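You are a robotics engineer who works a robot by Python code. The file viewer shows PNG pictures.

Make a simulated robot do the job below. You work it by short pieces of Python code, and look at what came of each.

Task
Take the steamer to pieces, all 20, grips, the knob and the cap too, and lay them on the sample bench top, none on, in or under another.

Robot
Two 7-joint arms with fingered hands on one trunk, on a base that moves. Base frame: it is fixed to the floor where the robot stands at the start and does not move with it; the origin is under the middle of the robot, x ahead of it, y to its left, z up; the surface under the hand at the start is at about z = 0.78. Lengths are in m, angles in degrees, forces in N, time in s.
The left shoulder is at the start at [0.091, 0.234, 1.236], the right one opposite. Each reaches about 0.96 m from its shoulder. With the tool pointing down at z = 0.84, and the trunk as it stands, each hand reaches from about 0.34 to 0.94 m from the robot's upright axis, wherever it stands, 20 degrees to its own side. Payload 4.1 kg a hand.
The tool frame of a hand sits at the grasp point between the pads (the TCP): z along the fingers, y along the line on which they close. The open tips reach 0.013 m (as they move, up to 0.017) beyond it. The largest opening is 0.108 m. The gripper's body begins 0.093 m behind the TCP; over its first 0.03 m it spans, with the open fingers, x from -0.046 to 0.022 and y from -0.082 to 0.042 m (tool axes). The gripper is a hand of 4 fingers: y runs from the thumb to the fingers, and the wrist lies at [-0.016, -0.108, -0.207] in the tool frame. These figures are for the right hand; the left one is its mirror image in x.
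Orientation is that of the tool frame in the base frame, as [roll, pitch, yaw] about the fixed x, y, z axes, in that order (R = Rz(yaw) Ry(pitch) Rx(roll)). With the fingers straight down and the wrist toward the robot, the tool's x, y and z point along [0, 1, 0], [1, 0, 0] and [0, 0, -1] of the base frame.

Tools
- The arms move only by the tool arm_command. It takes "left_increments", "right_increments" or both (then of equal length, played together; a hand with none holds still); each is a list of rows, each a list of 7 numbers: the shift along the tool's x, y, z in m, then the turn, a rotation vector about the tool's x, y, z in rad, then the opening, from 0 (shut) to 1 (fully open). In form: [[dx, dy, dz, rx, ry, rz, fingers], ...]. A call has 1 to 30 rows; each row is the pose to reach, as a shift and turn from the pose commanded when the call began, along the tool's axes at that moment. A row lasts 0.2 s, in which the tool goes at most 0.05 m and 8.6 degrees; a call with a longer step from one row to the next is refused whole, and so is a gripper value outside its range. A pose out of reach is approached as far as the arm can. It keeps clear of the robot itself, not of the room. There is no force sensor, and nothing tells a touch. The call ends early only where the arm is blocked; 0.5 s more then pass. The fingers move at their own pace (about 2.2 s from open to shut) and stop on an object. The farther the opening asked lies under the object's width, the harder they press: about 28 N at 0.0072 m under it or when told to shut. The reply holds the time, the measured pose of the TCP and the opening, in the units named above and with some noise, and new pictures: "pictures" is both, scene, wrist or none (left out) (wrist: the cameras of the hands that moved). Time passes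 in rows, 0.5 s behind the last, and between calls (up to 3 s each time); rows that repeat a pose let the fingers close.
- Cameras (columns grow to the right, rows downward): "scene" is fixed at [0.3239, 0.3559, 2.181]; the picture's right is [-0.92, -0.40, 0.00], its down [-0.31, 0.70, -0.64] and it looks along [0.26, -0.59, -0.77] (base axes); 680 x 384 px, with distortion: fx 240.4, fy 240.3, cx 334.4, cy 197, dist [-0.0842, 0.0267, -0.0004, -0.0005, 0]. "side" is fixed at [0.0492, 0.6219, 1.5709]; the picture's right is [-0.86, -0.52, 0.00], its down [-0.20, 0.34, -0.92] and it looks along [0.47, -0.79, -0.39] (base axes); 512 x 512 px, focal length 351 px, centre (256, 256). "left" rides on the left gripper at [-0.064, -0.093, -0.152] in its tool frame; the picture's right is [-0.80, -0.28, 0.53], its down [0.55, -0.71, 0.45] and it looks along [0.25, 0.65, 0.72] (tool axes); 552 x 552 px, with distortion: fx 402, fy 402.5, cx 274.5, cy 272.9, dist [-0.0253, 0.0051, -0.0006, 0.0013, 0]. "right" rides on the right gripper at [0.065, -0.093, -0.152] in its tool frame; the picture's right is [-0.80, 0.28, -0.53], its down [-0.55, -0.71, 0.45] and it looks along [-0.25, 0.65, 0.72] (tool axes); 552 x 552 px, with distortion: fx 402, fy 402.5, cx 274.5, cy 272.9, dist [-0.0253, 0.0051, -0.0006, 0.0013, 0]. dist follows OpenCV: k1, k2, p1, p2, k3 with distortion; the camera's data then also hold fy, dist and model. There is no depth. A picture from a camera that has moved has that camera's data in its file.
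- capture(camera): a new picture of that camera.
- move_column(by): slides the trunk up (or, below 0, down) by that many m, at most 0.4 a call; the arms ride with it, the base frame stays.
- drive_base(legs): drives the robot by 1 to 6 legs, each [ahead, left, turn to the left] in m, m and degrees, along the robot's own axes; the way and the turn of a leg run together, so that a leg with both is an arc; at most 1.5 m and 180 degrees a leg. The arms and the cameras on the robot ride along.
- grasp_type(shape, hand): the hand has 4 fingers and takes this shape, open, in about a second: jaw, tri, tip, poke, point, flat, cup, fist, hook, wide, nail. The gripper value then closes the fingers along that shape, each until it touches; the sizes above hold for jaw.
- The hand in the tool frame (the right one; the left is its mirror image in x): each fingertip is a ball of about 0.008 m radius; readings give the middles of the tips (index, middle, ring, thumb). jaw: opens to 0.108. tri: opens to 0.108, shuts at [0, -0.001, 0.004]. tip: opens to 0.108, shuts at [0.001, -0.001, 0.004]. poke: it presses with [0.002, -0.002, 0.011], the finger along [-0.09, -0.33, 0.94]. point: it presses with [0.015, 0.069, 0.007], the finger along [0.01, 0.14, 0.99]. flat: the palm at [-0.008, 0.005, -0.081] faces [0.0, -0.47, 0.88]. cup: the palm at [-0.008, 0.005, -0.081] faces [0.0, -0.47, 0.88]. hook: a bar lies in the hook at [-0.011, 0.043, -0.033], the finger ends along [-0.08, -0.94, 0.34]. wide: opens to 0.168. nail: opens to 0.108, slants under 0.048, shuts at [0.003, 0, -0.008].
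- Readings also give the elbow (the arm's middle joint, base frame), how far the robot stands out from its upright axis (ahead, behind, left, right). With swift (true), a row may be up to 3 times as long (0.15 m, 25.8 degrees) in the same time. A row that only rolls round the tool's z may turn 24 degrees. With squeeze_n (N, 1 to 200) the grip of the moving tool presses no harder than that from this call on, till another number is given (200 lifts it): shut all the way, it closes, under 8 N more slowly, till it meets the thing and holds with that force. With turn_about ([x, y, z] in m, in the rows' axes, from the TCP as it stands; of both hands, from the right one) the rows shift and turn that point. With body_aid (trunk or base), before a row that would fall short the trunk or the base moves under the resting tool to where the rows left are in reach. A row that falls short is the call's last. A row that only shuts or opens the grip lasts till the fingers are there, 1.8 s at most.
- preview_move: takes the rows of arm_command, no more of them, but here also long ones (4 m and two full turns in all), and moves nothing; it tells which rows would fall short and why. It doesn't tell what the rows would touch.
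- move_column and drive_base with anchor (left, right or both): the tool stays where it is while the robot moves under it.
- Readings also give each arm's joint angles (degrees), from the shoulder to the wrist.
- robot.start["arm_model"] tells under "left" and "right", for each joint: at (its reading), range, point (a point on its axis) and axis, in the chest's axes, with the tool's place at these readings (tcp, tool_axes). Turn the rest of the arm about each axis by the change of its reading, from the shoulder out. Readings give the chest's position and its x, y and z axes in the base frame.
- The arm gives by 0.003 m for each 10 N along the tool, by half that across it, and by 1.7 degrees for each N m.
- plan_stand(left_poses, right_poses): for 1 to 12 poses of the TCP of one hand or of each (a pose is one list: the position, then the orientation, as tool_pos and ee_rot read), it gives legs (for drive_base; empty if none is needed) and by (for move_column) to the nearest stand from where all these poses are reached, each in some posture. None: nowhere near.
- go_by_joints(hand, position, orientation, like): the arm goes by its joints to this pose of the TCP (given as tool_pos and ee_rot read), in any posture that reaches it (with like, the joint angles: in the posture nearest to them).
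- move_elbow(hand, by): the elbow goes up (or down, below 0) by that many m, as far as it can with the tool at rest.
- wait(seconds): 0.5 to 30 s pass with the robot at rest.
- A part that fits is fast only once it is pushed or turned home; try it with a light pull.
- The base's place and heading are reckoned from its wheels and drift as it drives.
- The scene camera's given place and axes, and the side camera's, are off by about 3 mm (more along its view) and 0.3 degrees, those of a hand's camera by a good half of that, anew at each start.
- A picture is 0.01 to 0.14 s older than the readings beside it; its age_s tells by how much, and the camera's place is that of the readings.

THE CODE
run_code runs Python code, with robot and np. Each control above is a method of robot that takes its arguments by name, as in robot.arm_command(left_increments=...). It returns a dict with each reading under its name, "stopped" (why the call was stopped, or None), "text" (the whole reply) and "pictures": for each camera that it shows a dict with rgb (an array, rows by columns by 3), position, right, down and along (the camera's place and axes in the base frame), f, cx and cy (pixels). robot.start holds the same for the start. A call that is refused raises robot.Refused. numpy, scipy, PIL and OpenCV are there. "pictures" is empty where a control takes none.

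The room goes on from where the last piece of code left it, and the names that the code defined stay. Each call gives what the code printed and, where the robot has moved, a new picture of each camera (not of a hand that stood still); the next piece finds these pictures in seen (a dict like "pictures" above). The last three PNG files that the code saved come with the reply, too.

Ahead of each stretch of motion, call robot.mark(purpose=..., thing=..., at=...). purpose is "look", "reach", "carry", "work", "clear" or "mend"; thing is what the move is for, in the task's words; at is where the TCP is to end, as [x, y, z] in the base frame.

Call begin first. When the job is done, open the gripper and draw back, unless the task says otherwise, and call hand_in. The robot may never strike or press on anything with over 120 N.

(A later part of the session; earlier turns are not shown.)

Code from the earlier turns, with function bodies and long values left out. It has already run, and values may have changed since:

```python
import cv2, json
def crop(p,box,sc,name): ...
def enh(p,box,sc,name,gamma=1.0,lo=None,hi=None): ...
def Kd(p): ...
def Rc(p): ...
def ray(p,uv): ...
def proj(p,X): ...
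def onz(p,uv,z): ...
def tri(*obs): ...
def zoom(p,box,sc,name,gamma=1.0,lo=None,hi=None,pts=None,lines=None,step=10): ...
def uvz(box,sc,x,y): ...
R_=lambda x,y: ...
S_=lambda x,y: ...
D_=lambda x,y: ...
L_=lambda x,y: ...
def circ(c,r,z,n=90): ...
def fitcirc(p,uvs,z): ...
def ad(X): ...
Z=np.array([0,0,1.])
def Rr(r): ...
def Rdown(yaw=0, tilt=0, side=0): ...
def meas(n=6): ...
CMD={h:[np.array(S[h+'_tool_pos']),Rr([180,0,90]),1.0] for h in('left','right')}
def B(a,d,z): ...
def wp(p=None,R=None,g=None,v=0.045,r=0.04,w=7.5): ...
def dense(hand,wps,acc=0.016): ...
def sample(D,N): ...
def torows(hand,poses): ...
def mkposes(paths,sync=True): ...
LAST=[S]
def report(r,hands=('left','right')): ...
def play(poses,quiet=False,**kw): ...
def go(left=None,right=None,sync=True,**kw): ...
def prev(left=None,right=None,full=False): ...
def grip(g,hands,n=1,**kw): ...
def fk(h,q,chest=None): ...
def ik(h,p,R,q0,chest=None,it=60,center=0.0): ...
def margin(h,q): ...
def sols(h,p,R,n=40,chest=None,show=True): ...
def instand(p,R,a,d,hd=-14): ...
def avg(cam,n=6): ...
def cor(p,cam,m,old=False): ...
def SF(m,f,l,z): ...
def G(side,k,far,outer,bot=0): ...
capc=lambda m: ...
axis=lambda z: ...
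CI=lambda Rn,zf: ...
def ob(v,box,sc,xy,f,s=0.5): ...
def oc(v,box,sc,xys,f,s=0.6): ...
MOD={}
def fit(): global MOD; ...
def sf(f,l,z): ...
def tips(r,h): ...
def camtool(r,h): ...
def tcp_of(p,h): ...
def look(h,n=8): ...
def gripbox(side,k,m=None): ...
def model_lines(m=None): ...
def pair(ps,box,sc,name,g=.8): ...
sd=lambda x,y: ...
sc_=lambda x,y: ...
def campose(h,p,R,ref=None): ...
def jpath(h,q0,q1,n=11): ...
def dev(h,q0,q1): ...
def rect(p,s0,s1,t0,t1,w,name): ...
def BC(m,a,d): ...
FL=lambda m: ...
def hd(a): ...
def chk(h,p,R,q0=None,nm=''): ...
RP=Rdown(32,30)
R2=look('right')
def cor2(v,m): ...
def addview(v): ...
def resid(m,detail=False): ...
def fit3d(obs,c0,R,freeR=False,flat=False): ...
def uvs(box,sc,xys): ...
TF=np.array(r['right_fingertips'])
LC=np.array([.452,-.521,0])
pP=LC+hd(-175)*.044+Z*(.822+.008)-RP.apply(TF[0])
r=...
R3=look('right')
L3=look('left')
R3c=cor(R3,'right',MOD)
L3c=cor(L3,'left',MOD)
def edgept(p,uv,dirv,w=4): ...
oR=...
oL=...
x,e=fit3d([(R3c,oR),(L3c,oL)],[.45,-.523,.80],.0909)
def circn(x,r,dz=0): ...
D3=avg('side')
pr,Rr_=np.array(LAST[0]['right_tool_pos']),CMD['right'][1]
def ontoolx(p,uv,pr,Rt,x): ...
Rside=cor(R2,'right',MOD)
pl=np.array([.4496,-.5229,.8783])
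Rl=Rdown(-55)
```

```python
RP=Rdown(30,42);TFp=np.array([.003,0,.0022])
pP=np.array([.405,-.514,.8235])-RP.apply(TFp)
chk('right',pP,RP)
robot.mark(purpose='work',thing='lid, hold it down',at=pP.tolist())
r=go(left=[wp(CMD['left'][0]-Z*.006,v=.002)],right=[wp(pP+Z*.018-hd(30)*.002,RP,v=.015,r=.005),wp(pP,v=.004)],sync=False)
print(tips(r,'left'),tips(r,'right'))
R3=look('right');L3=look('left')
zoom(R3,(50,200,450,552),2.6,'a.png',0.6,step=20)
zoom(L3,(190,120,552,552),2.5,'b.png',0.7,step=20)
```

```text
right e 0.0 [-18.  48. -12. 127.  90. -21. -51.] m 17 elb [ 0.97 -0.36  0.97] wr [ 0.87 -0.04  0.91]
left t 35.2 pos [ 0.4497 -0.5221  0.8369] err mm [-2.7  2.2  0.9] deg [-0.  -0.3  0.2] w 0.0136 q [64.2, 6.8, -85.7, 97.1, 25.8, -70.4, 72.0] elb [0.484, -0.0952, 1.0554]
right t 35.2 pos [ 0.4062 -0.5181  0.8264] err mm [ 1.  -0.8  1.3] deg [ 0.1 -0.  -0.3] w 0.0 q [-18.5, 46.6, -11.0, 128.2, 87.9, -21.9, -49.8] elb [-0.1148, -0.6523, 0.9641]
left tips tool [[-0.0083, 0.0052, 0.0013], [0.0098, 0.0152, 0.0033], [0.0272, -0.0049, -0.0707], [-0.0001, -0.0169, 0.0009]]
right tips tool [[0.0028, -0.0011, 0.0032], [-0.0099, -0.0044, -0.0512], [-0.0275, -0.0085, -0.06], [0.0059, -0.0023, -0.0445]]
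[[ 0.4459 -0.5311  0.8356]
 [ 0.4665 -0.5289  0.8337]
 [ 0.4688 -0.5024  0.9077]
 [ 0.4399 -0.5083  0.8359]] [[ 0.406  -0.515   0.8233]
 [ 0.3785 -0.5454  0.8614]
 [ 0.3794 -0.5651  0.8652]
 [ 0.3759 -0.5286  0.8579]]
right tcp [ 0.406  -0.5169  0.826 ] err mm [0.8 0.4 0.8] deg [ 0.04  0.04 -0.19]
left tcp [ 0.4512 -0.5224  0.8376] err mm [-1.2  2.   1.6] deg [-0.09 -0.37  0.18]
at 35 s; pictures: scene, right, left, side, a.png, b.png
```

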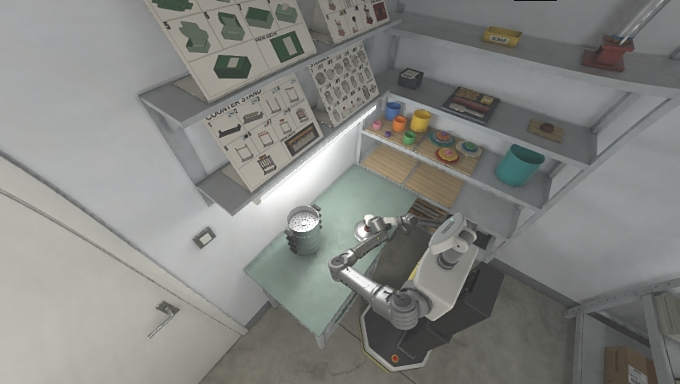

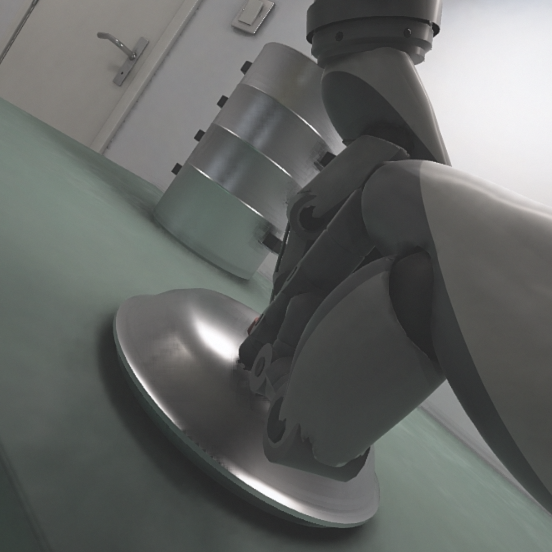

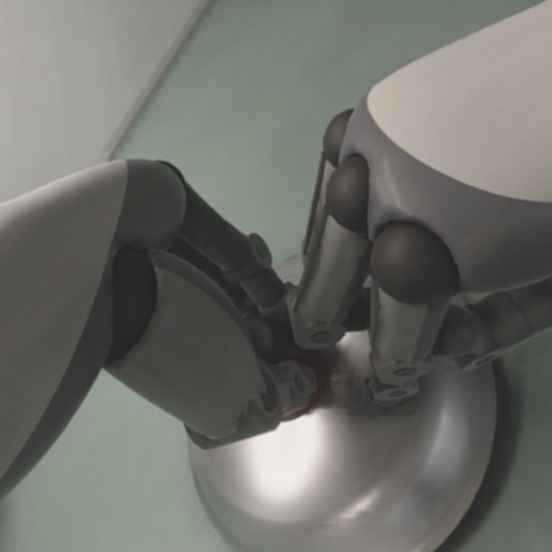

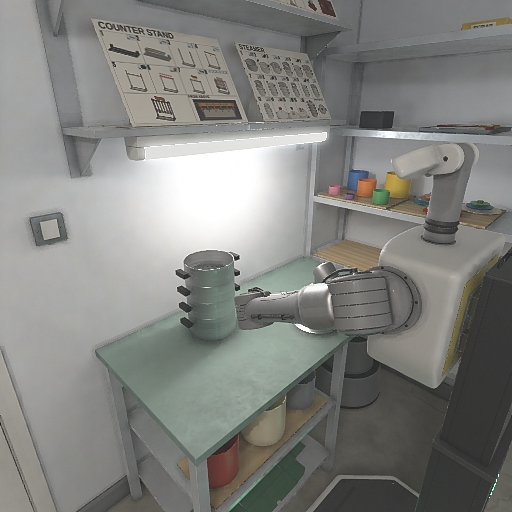

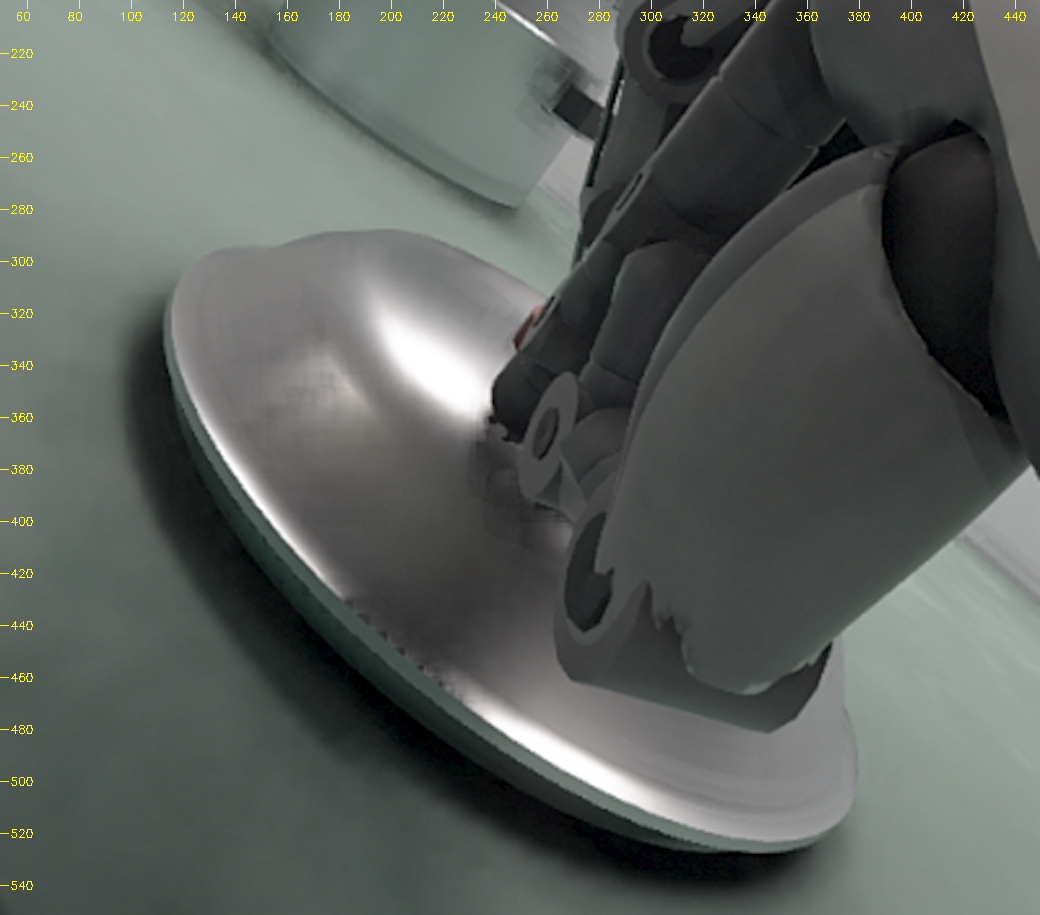

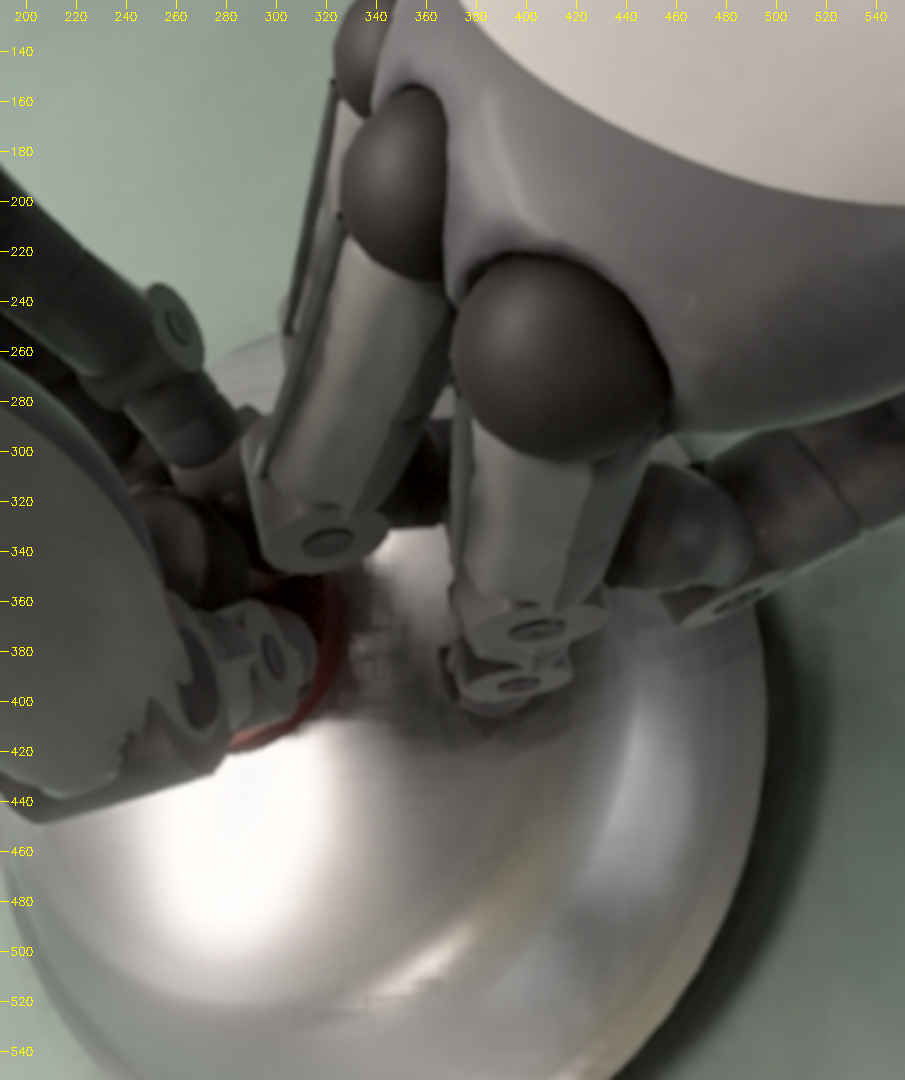

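```python
R3c=cor(R3,'right',MOD);L3c=cor(L3,'left',MOD)
oR=uvs((50,200),2.6,[(225,248),(180,278),(169,330),(190,410),(260,520),(340,605),(470,705),(600,785),(700,830),(780,841),(840,818),(857,770)])
oL=uvs((190,120),2.5,[(757,610),(768,710),(745,860),(690,990),(630,1065),(15,890),(50,985),(110,1070),(250,342)])
x,e=fit3d([(R3c,oR),(L3c,oL)],[.45,-.523,.80],.0909);print(x,e,'tilt',np.degrees(np.hypot(x[3],x[4])),'toward',np.degrees(np.arctan2(x[4],x[3])))
zoom(R3c,(50,200,450,552),2.6,'a.png',0.45,step=20,lines=[circn(x,.0909),circn(x,.085,-.011)])
```

```text
[ 0.4595 -0.5162  0.7915  0.0154  0.0063  0.0909] 1.62 tilt 0.955996304097703 toward 22.203260515229765
at 35 s; pictures: a.png
```

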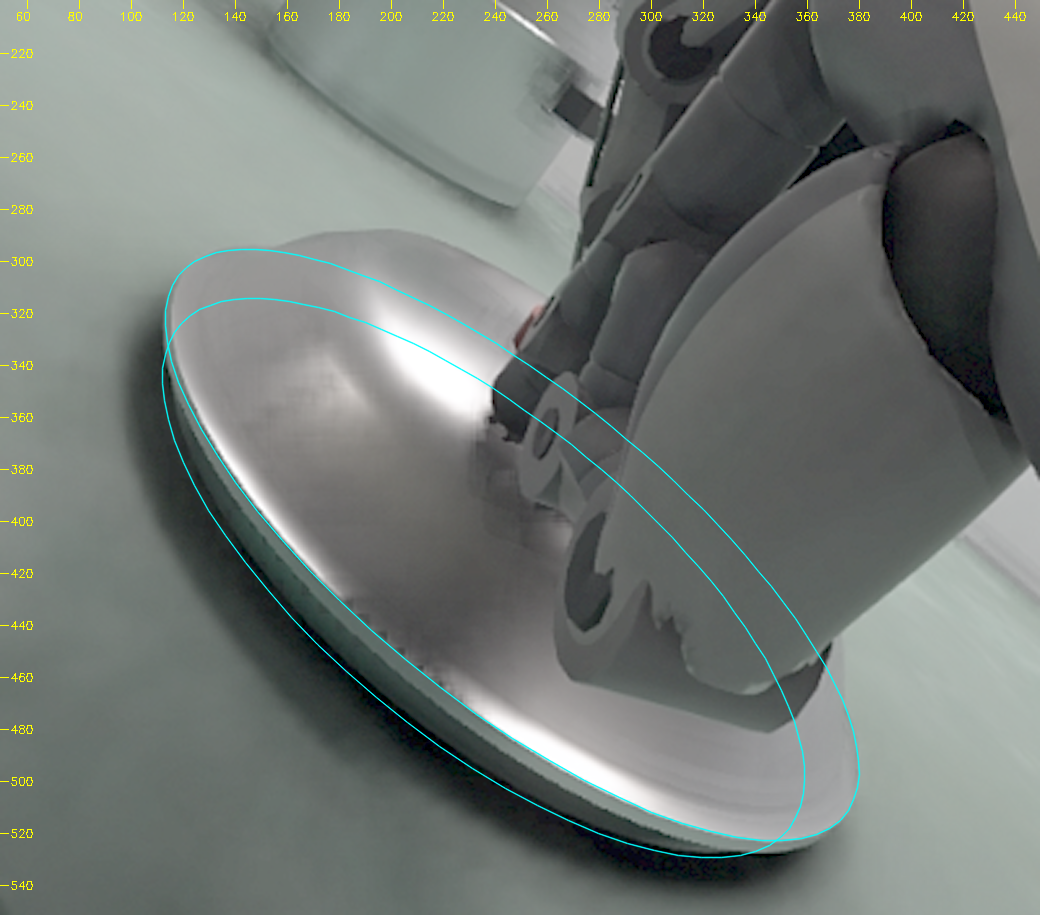

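```python
p0=CMD['left'][0].copy()
robot.mark(purpose='work',thing='knob',at=(p0+[.003,.001,.010]).tolist())
r=go(left=[wp(p0+[.003,.001,.010],v=.002)],right=[wp(CMD['right'][0]-Z*.002,v=.002)],sync=False)
print(tips(r,'left'),tips(r,'right'))
R4=look('right');L4=look('left')
zoom(cor(R4,'right',MOD),(50,200,450,552),2.6,'a.png',0.5,step=20,lines=[circn(x,.0909)])
zoom(cor(L4,'left',MOD),(190,220,552,552),3,'b.png',0.6,step=20,lines=[circn(x,.0909),circn(x,.024,.033),circn(x,.017,.0607)])
```

```text
left t 36.9 pos [ 0.4525 -0.521   0.8421] err mm [-2.9  2.3 -3.9] deg [ 0.1 -0.5  0.4] w 0.0129 q [64.6, 7.2, -85.1, 97.7, 26.3, -71.0, 71.7] elb [0.4895, -0.092, 1.0575]
right t 36.9 pos [ 0.4049 -0.5162  0.8263] err mm [-0.3  1.1  3.2] deg [ 0.2 -0.1 -0.2] w 0.0 q [-18.6, 46.5, -10.9, 128.3, 88.3, -21.8, -50.3] elb [-0.1185, -0.6502, 0.964]
left tips tool [[-0.0088, 0.0055, 0.0025], [0.0098, 0.0152, 0.0033], [0.0272, -0.0049, -0.0707], [-0.0001, -0.0158, 0.0017]]
right tips tool [[0.0018, 0.0048, 0.0052], [-0.0099, -0.0044, -0.0512], [-0.0275, -0.0085, -0.06], [0.0059, -0.0023, -0.0445]]
[[ 0.4485 -0.5306  0.8395]
 [ 0.4693 -0.5277  0.8389]
 [ 0.4712 -0.5014  0.913 ]
 [ 0.4433 -0.5082  0.8403]] [[ 0.4101 -0.5111  0.8257]
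 [ 0.3772 -0.5436  0.8613]
 [ 0.3782 -0.5633  0.865 ]
 [ 0.3746 -0.5268  0.8577]]
right tcp [ 0.4068 -0.5159  0.8288] err mm [1.5 1.4 5.6] deg [ 0.17 -0.2  -0.11]
left tcp [ 0.4529 -0.5225  0.8424] err mm [-2.4  0.9 -3.6] deg [ 0.01 -0.49  0.37]
at 37 s; pictures: scene, left, side, a.png, b.png
```

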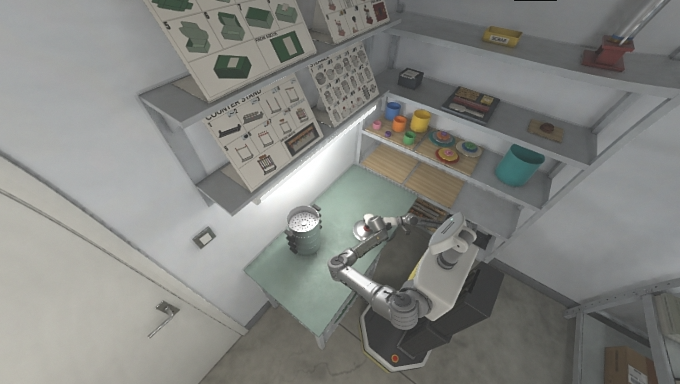

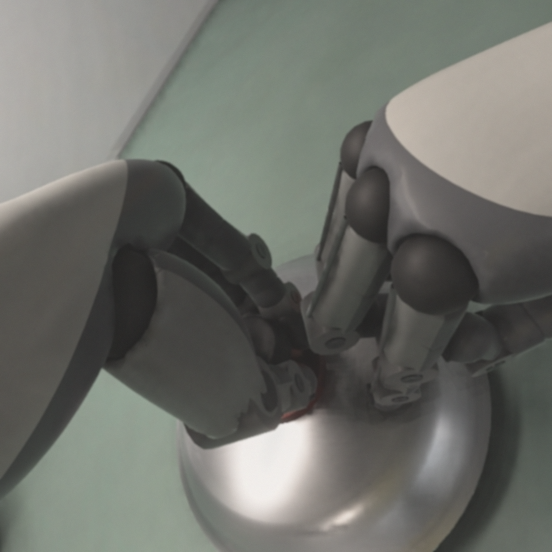

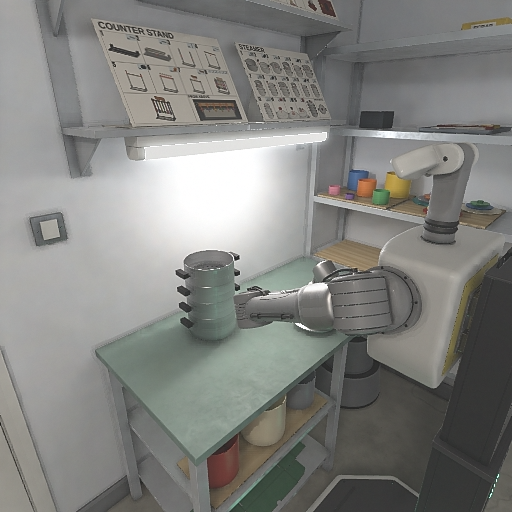

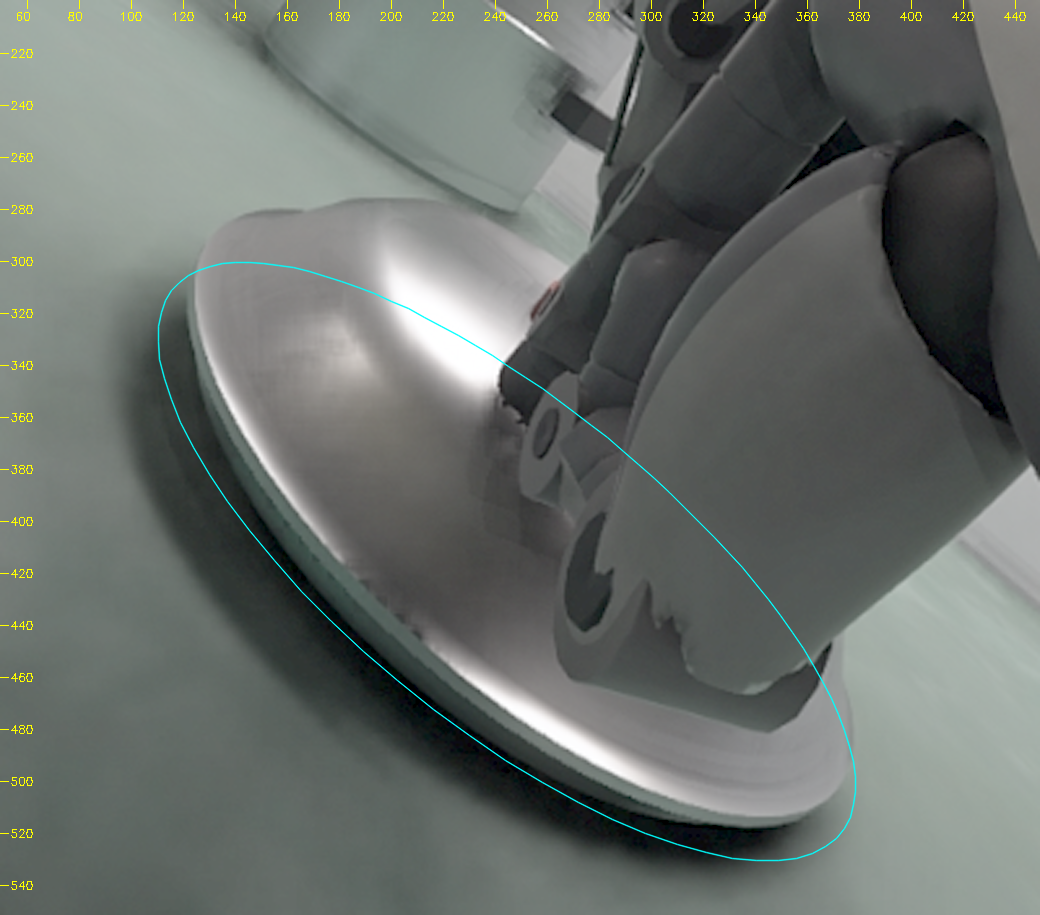

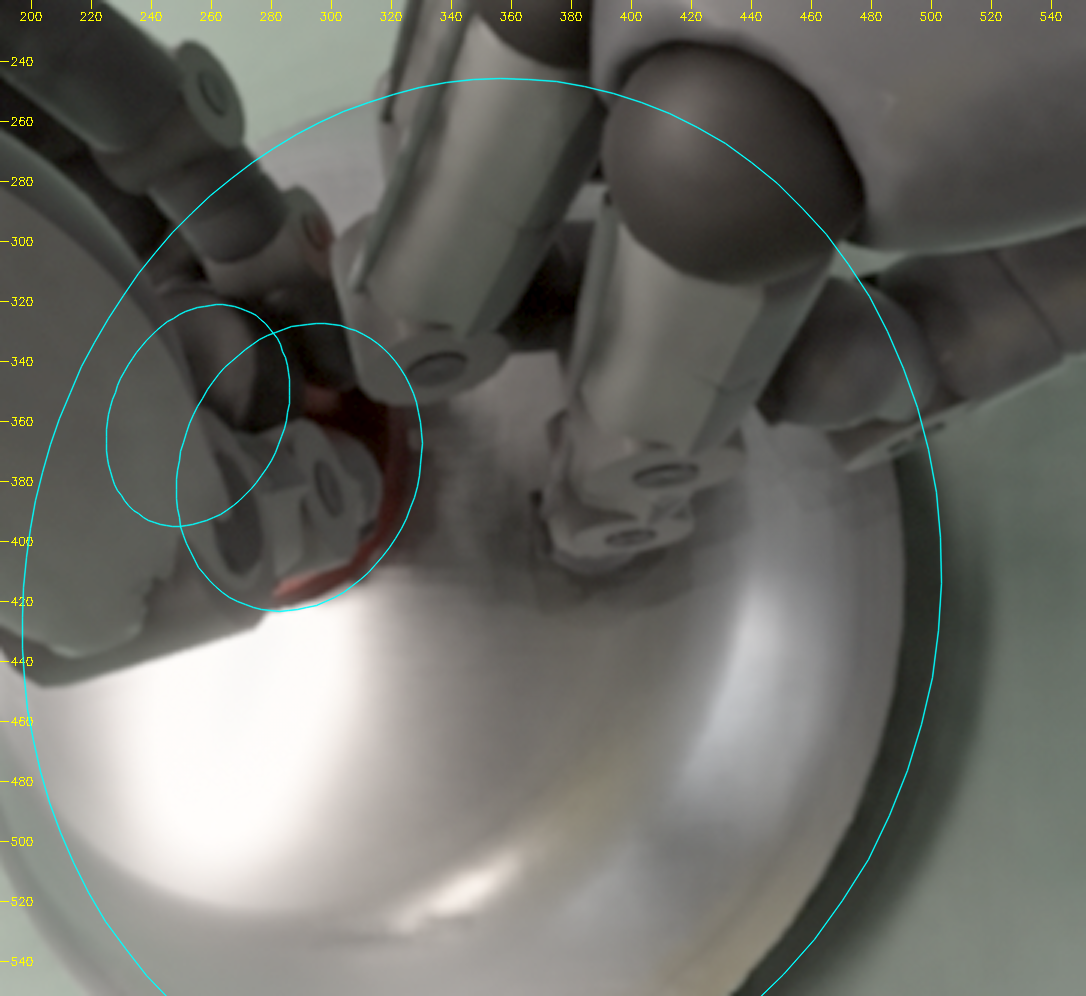

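```python
R4c=cor(R4,'right',MOD);L4c=cor(L4,'left',MOD)
oR=uvs((50,200),2.6,[(265,210),(212,238),(194,300),(215,390),(285,500),(380,600),(500,690),(620,765),(720,808),(790,815),(835,790),(853,740)])
oL=uvs((190,220),3,[(895,470),(905,580),(885,740),(830,880),(755,990),(300,120),(360,102)])+[np.array([178.,440]),np.array([186.,500]),np.array([208.,548])]
x2,e=fit3d([(R4c,oR),(L4c,oL)],[.45,-.523,.80],.0909);print(x2,e,'tilt',np.degrees(np.hypot(x2[3],x2[4])),'toward',np.degrees(np.arctan2(x2[4],x2[3])))
print(circn(x2,.085,-.0095)[:,2].min(),circn(x2,.085,-.0095)[:,2].max())
zoom(L4c,(160,220,552,552),2.6,'b.png',0.6,step=20,lines=[circn(x2,.0909),circn(x2,.024,.033),circn(x2,.017,.0607)])
zoom(L4c,(225,290,345,430),8,'a.png',0.4,step=20)
```

```text
[ 0.4631 -0.5122  0.8006 -0.0151 -0.0413  0.0909] 4.51 tilt 2.5182531941123503 toward -110.06865214164003
0.7873689686013219 0.7948323854934576
at 37 s; pictures: b.png, a.png
```

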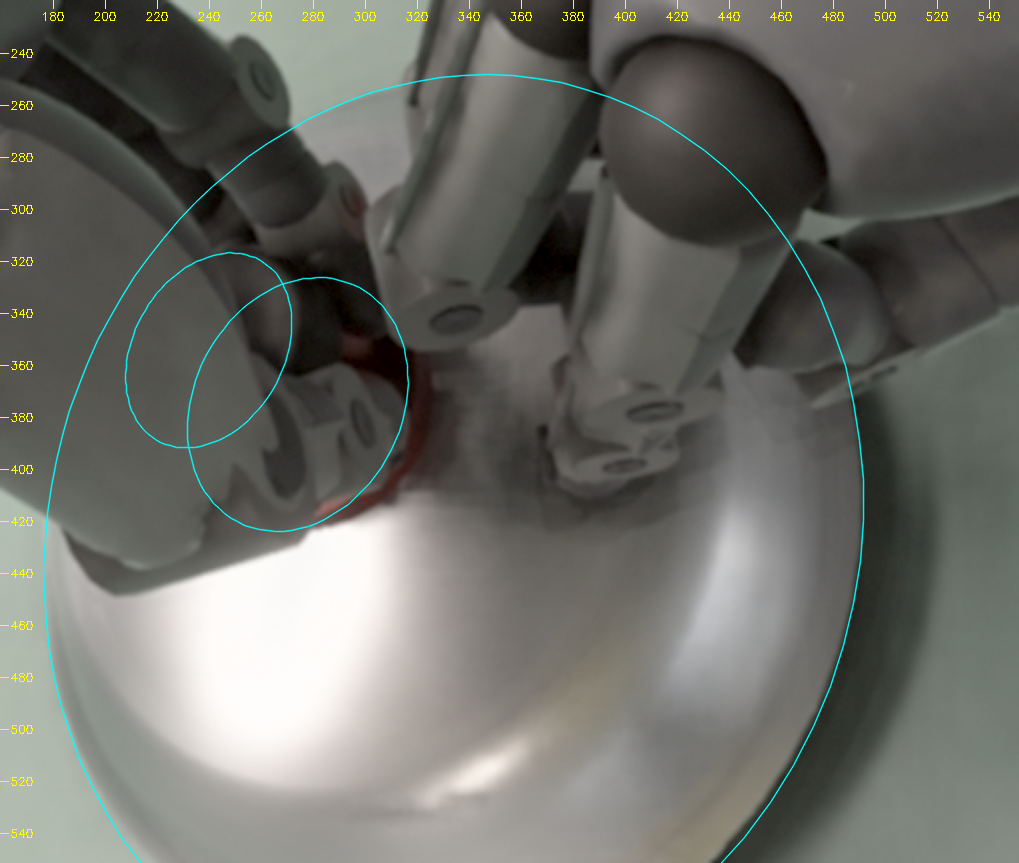

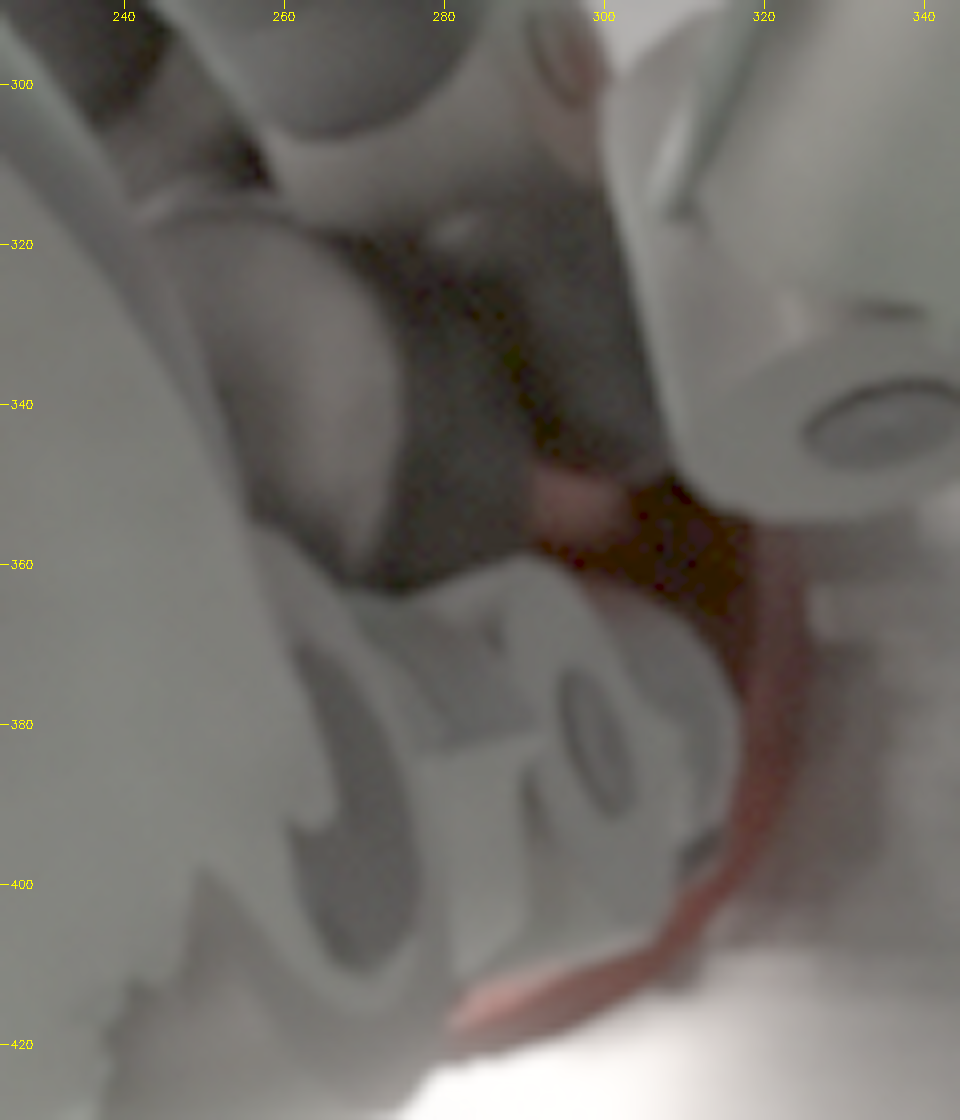

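```python
r=go(left=[wp(CMD['left'][0]+Z*.001,v=.002)],right=[wp(CMD['right'][0]-Z*.006,v=.002)],sync=True)
print(tips(r,'left'),tips(r,'right'))
R4=look('right');L4=look('left')
zoom(cor(R4,'right',MOD),(50,200,450,552),2.6,'a.png',0.5,step=20,lines=[circn(x,.0909)])
zoom(cor(L4,'left',MOD),(160,220,552,552),2.6,'b.png',0.6,step=20,lines=[circn(x,.0909),circn(x,.024,.033),circn(x,.017,.0607)])
```

```text
left t 38.2 pos [ 0.4531 -0.5213  0.8433] err mm [-2.3  2.  -3.7] deg [-0.3 -0.5  0.2] w 0.0128 q [64.5, 7.2, -85.1, 97.7, 26.0, -70.9, 71.7] elb [0.492, -0.0926, 1.0553]
right t 38.2 pos [ 0.4059 -0.5158  0.8229] err mm [0.7 1.5 5.8] deg [ 0.2 -0.4 -0.2] w 0.0 q [-18.4, 46.2, -10.9, 127.6, 90.0, -21.8, -52.2] elb [-0.1192, -0.6497, 0.9592]
left tips tool [[-0.0086, 0.0044, 0.0037], [0.0106, 0.0143, 0.0031], [0.0272, -0.0049, -0.0707], [0.0009, -0.0171, 0.0021]]
right tips tool [[0.0022, 0.0044, 0.0059], [-0.0099, -0.0044, -0.0512], [-0.0275, -0.0085, -0.06], [0.0059, -0.0023, -0.0445]]
[[ 0.4486 -0.5299  0.8396]
 [ 0.47   -0.5269  0.8404]
 [ 0.4719 -0.5013  0.914 ]
 [ 0.444  -0.5068  0.8411]] [[ 0.4111 -0.5103  0.8215]
 [ 0.378  -0.5432  0.8577]
 [ 0.379  -0.5629  0.8614]
 [ 0.3754 -0.5265  0.8542]]
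right tcp [ 0.4052 -0.5155  0.8245] err mm [-0.1  1.8  7.3] deg [ 0.26 -0.43 -0.08]
left tcp [ 0.4533 -0.5209  0.8437] err mm [-2.   2.4 -3.3] deg [-0.18 -0.52  0.29]
at 38 s; pictures: scene, right, side, a.png, b.png
```

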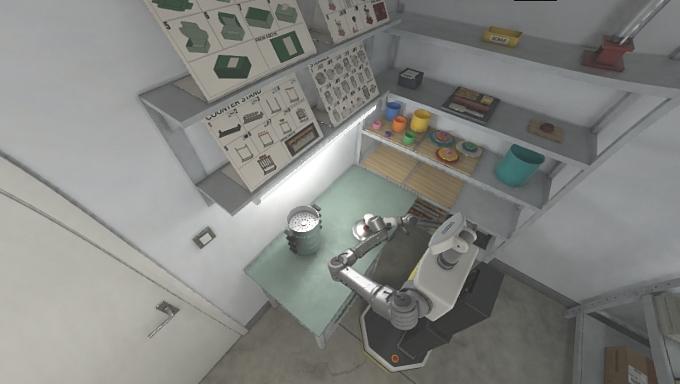

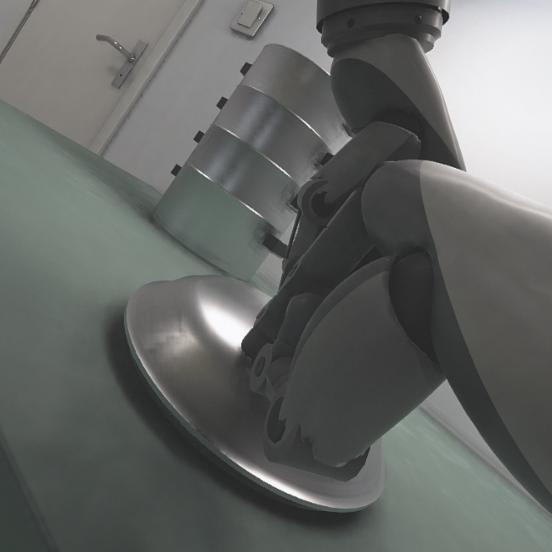

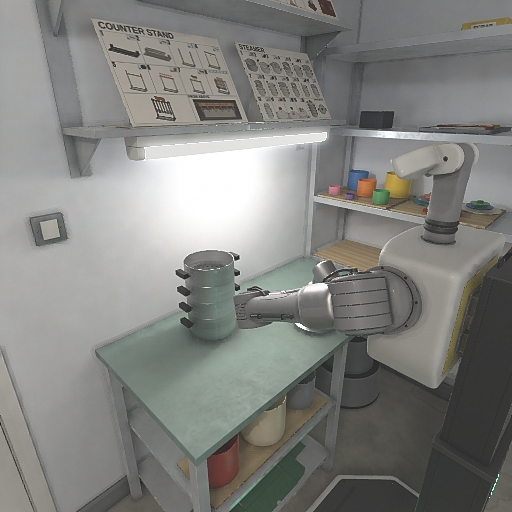

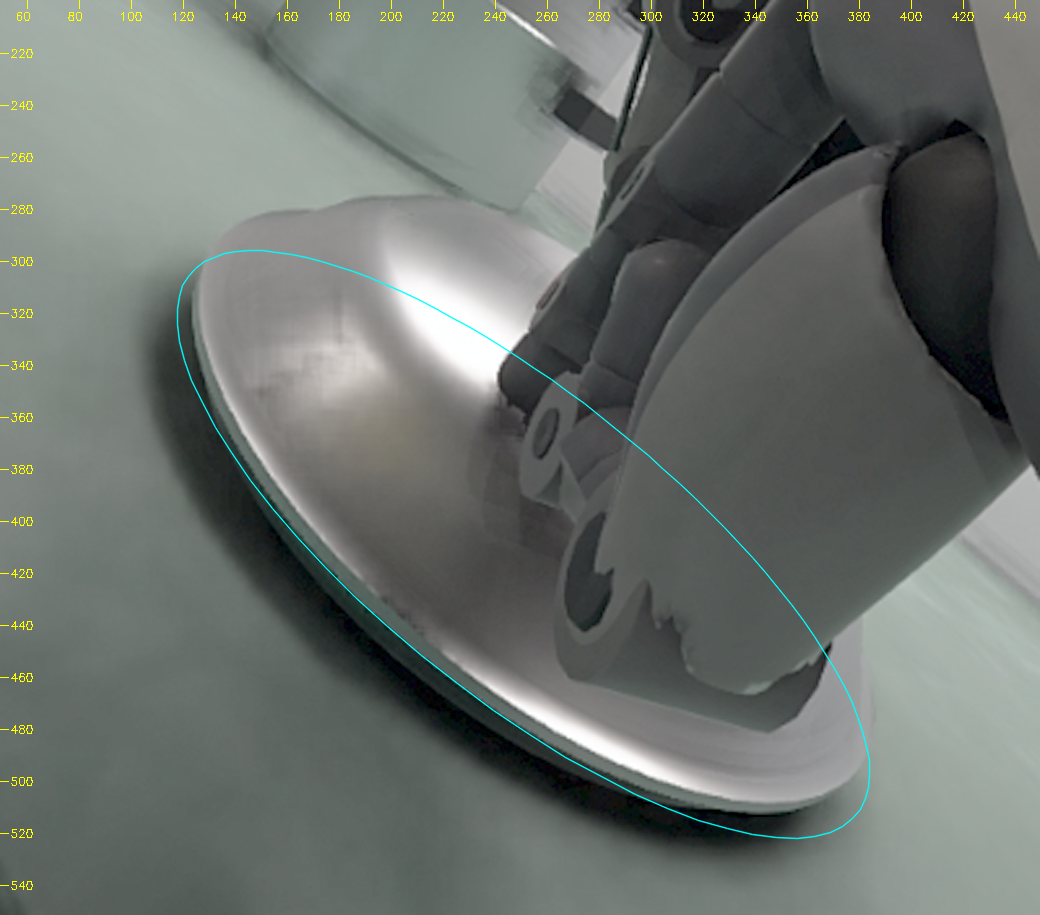

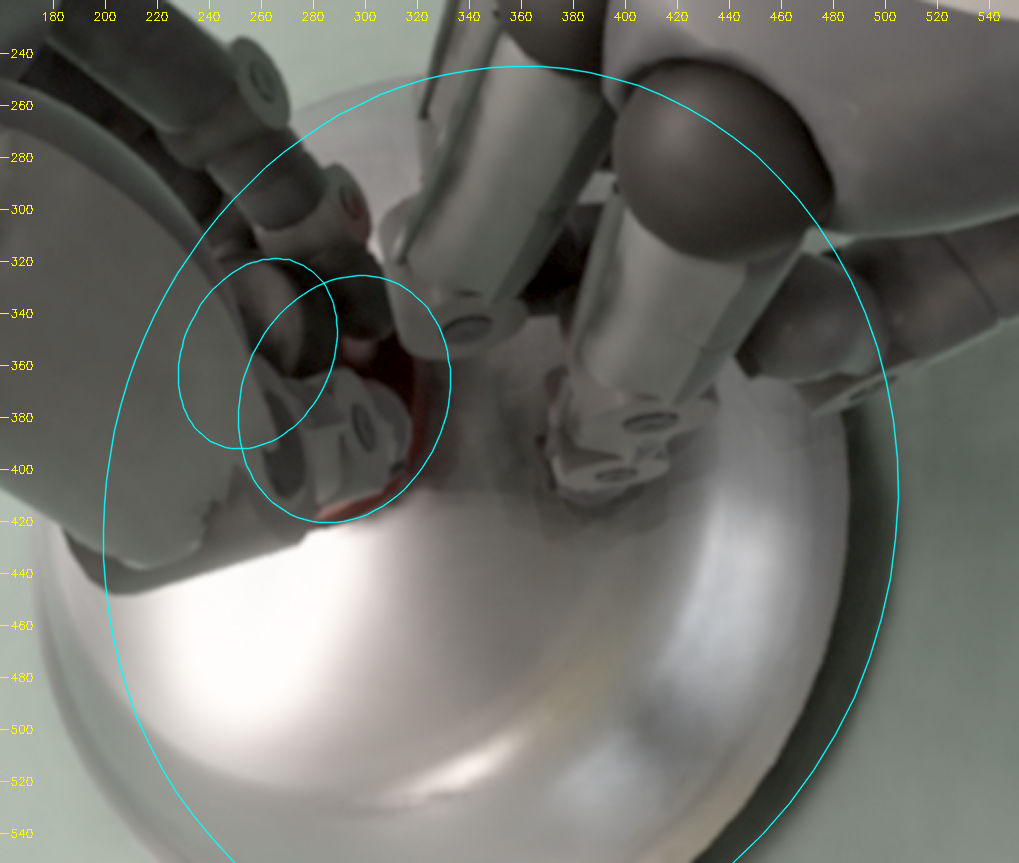

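```python
r=go(left=[wp(CMD['left'][0]+Z*.003,v=.002)],right=[wp(CMD['right'][0]-Z*.005+hd(10)*.002,v=.002)],sync=True)
print(tips(r,'left'),tips(r,'right'))
R4=look('right');L4=look('left')
zoom(cor(R4,'right',MOD),(50,200,450,552),2.6,'a.png',0.5,step=20,lines=[circn(x,.0909)])
zoom(cor(L4,'left',MOD),(160,220,552,552),2.6,'b.png',0.6,step=20,lines=[circn(x,.0909),circn(x,.024,.033),circn(x,.017,.0607)])
```

```text
left t 39.3 pos [ 0.4519 -0.52    0.8456] err mm [-3.5  3.3 -4.4] deg [-0.3 -0.3  0.2] w 0.0125 q [64.6, 7.3, -84.9, 98.0, 26.4, -70.9, 71.6] elb [0.49, -0.0903, 1.0568]
right t 39.3 pos [ 0.4075 -0.5172  0.8233] err mm [ 0.3 -0.2 11.2] deg [ 0.5 -0.7 -0.1] w 0.0 q [-18.2, 46.0, -10.7, 127.1, 91.3, -22.0, -53.5] elb [-0.1184, -0.6508, 0.9597]
left tips tool [[-0.0069, -0.0017, -0.0001], [0.0171, 0.0142, 0.0036], [0.0272, -0.0049, -0.0707], [-0.0003, -0.015, 0.0022]]
right tips tool [[0.0022, 0.0044, 0.0059], [-0.0099, -0.0044, -0.0512], [-0.0275, -0.0085, -0.06], [0.0059, -0.0023, -0.0445]]
[[ 0.4453 -0.5226  0.8457]
 [ 0.4741 -0.5218  0.8421]
 [ 0.4709 -0.5     0.9163]
 [ 0.443  -0.5079  0.8433]] [[ 0.4127 -0.5117  0.822 ]
 [ 0.3795 -0.5448  0.8578]
 [ 0.3804 -0.5646  0.8614]
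 [ 0.3769 -0.5281  0.8543]]
right tcp [ 0.4071 -0.5158  0.8237] err mm [-0.   1.2 11.6] deg [ 0.41 -0.74 -0.14]
left tcp [ 0.4535 -0.521   0.8452] err mm [-1.9  2.3 -4.8] deg [-0.15 -0.26  0.19]
at 39 s; pictures: scene, side, a.png, b.png
```

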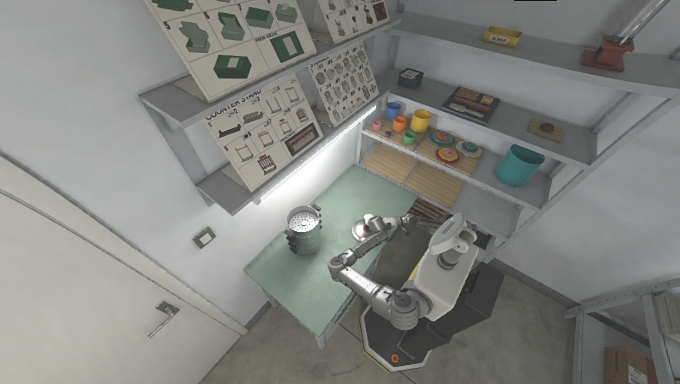

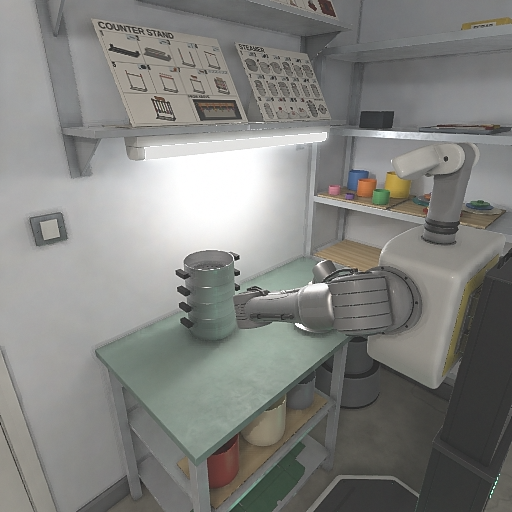

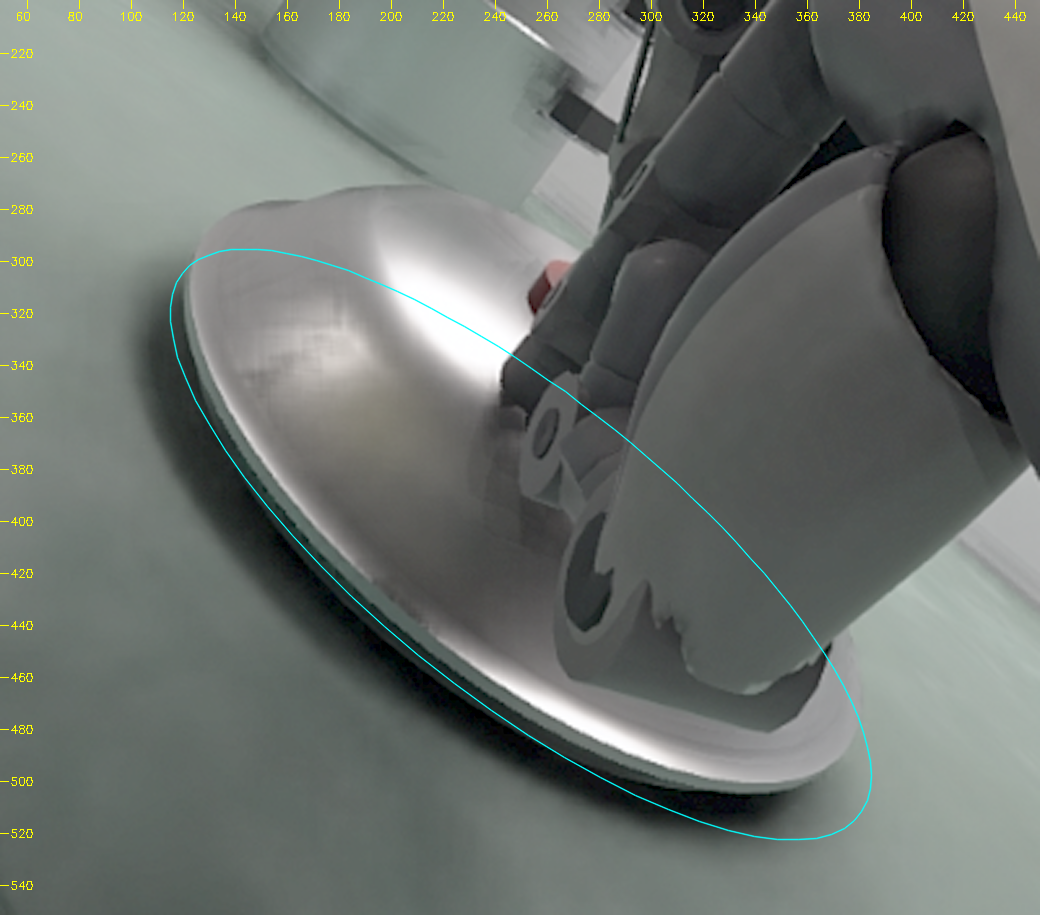

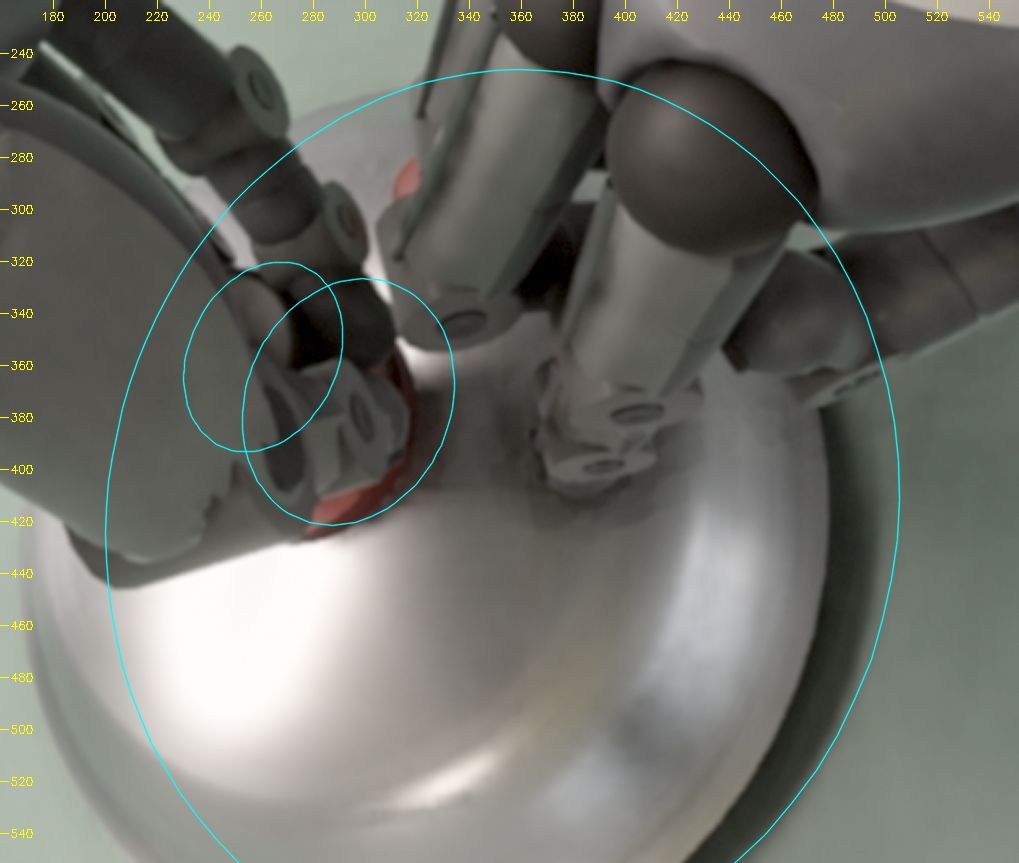

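```python
pl=CMD['left'][0].copy();pl[2]=.8375
pr=CMD['right'][0].copy()
robot.mark(purpose='mend',thing='knob and lid',at=pl.tolist())
r=go(left=[wp(pl,v=.003)],right=[wp(np.array([pr[0],pr[1],.826]),v=.003)],sync=True)
r=go(left=[wp(pl+Z*.001,g=.5,v=.0003)],right=[wp(np.array([pr[0],pr[1],.865])-hd(30)*.055,Rdown(32,25),v=.02)],sync=True)
print(tips(r,'left'),tips(r,'right'))
R4=look('right');L4=look('left')
zoom(cor(R4,'right',MOD),(50,150,450,502),2.6,'a.png',0.5,step=20,lines=[circn(x,.0909)])
zoom(cor(L4,'left',MOD),(160,220,552,552),2.6,'b.png',0.6,step=20,lines=[circn(x,.0909),circn(x,.024,.033),circn(x,.017,.0607)])
```

```text
left t 40.8 pos [ 0.452  -0.5209  0.8377] err mm [-3.4  2.4  0.2] deg [-0.1 -0.1  0.1] w 0.0116 q [64.4, 7.1, -85.6, 97.1, 26.4, -70.0, 71.6] elb [0.4906, -0.0921, 1.0526]
right t 40.8 pos [ 0.4068 -0.5166  0.8279] err mm [-0.4  0.4  1.9] deg [ 0.1  0.  -0.2] w 0.0 q [-18.2, 46.6, -11.1, 128.2, 87.6, -21.8, -49.5] elb [-0.116, -0.6523, 0.962]
left t 42.4 pos [ 0.4535 -0.5209  0.8385] err mm [-1.9  2.4  0. ] deg [0.4 0.  0.1] w 0.0519 q [64.6, 7.1, -85.4, 97.1, 26.8, -70.2, 71.5] elb [0.4893, -0.091, 1.0561]
right t 42.4 pos [ 0.3588 -0.5436  0.8658] err mm [-0.8  0.9  0.8] deg [ 0.1  0.1 -0. ] w 0.0 q [-21.4, 54.7, -5.4, 138.9, 66.1, -36.8, -20.4] elb [-0.1334, -0.6878, 1.0118]
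left tips tool [[-0.0089, 0.0338, 0.0042], [0.0079, 0.0388, 0.0026], [0.0266, -0.0072, -0.06], [0.0029, -0.033, 0.0032]]
right tips tool [[0.0029, 0.0003, 0.0032], [-0.0099, -0.0044, -0.0512], [-0.0275, -0.0085, -0.06], [0.0063, -0.0031, -0.0443]]
[[ 0.4657 -0.5536  0.8341]
 [ 0.4823 -0.5481  0.8357]
 [ 0.4711 -0.5001  0.8986]
 [ 0.4369 -0.4922  0.8355]] [[ 0.3586 -0.5403  0.863 ]
 [ 0.3424 -0.5656  0.9103]
 [ 0.3454 -0.5845  0.9165]
 [ 0.3372 -0.5497  0.9047]]
right tcp [ 0.3599 -0.5431  0.8649] err mm [ 0.3  1.4 -0.1] deg [0.18 0.13 0.18]
left tcp [ 0.4529 -0.5225  0.8391] err mm [-2.5  0.8  0.6] deg [0.26 0.04 0.15]
at 42 s; pictures: scene, right, left, side, a.png, b.png
```

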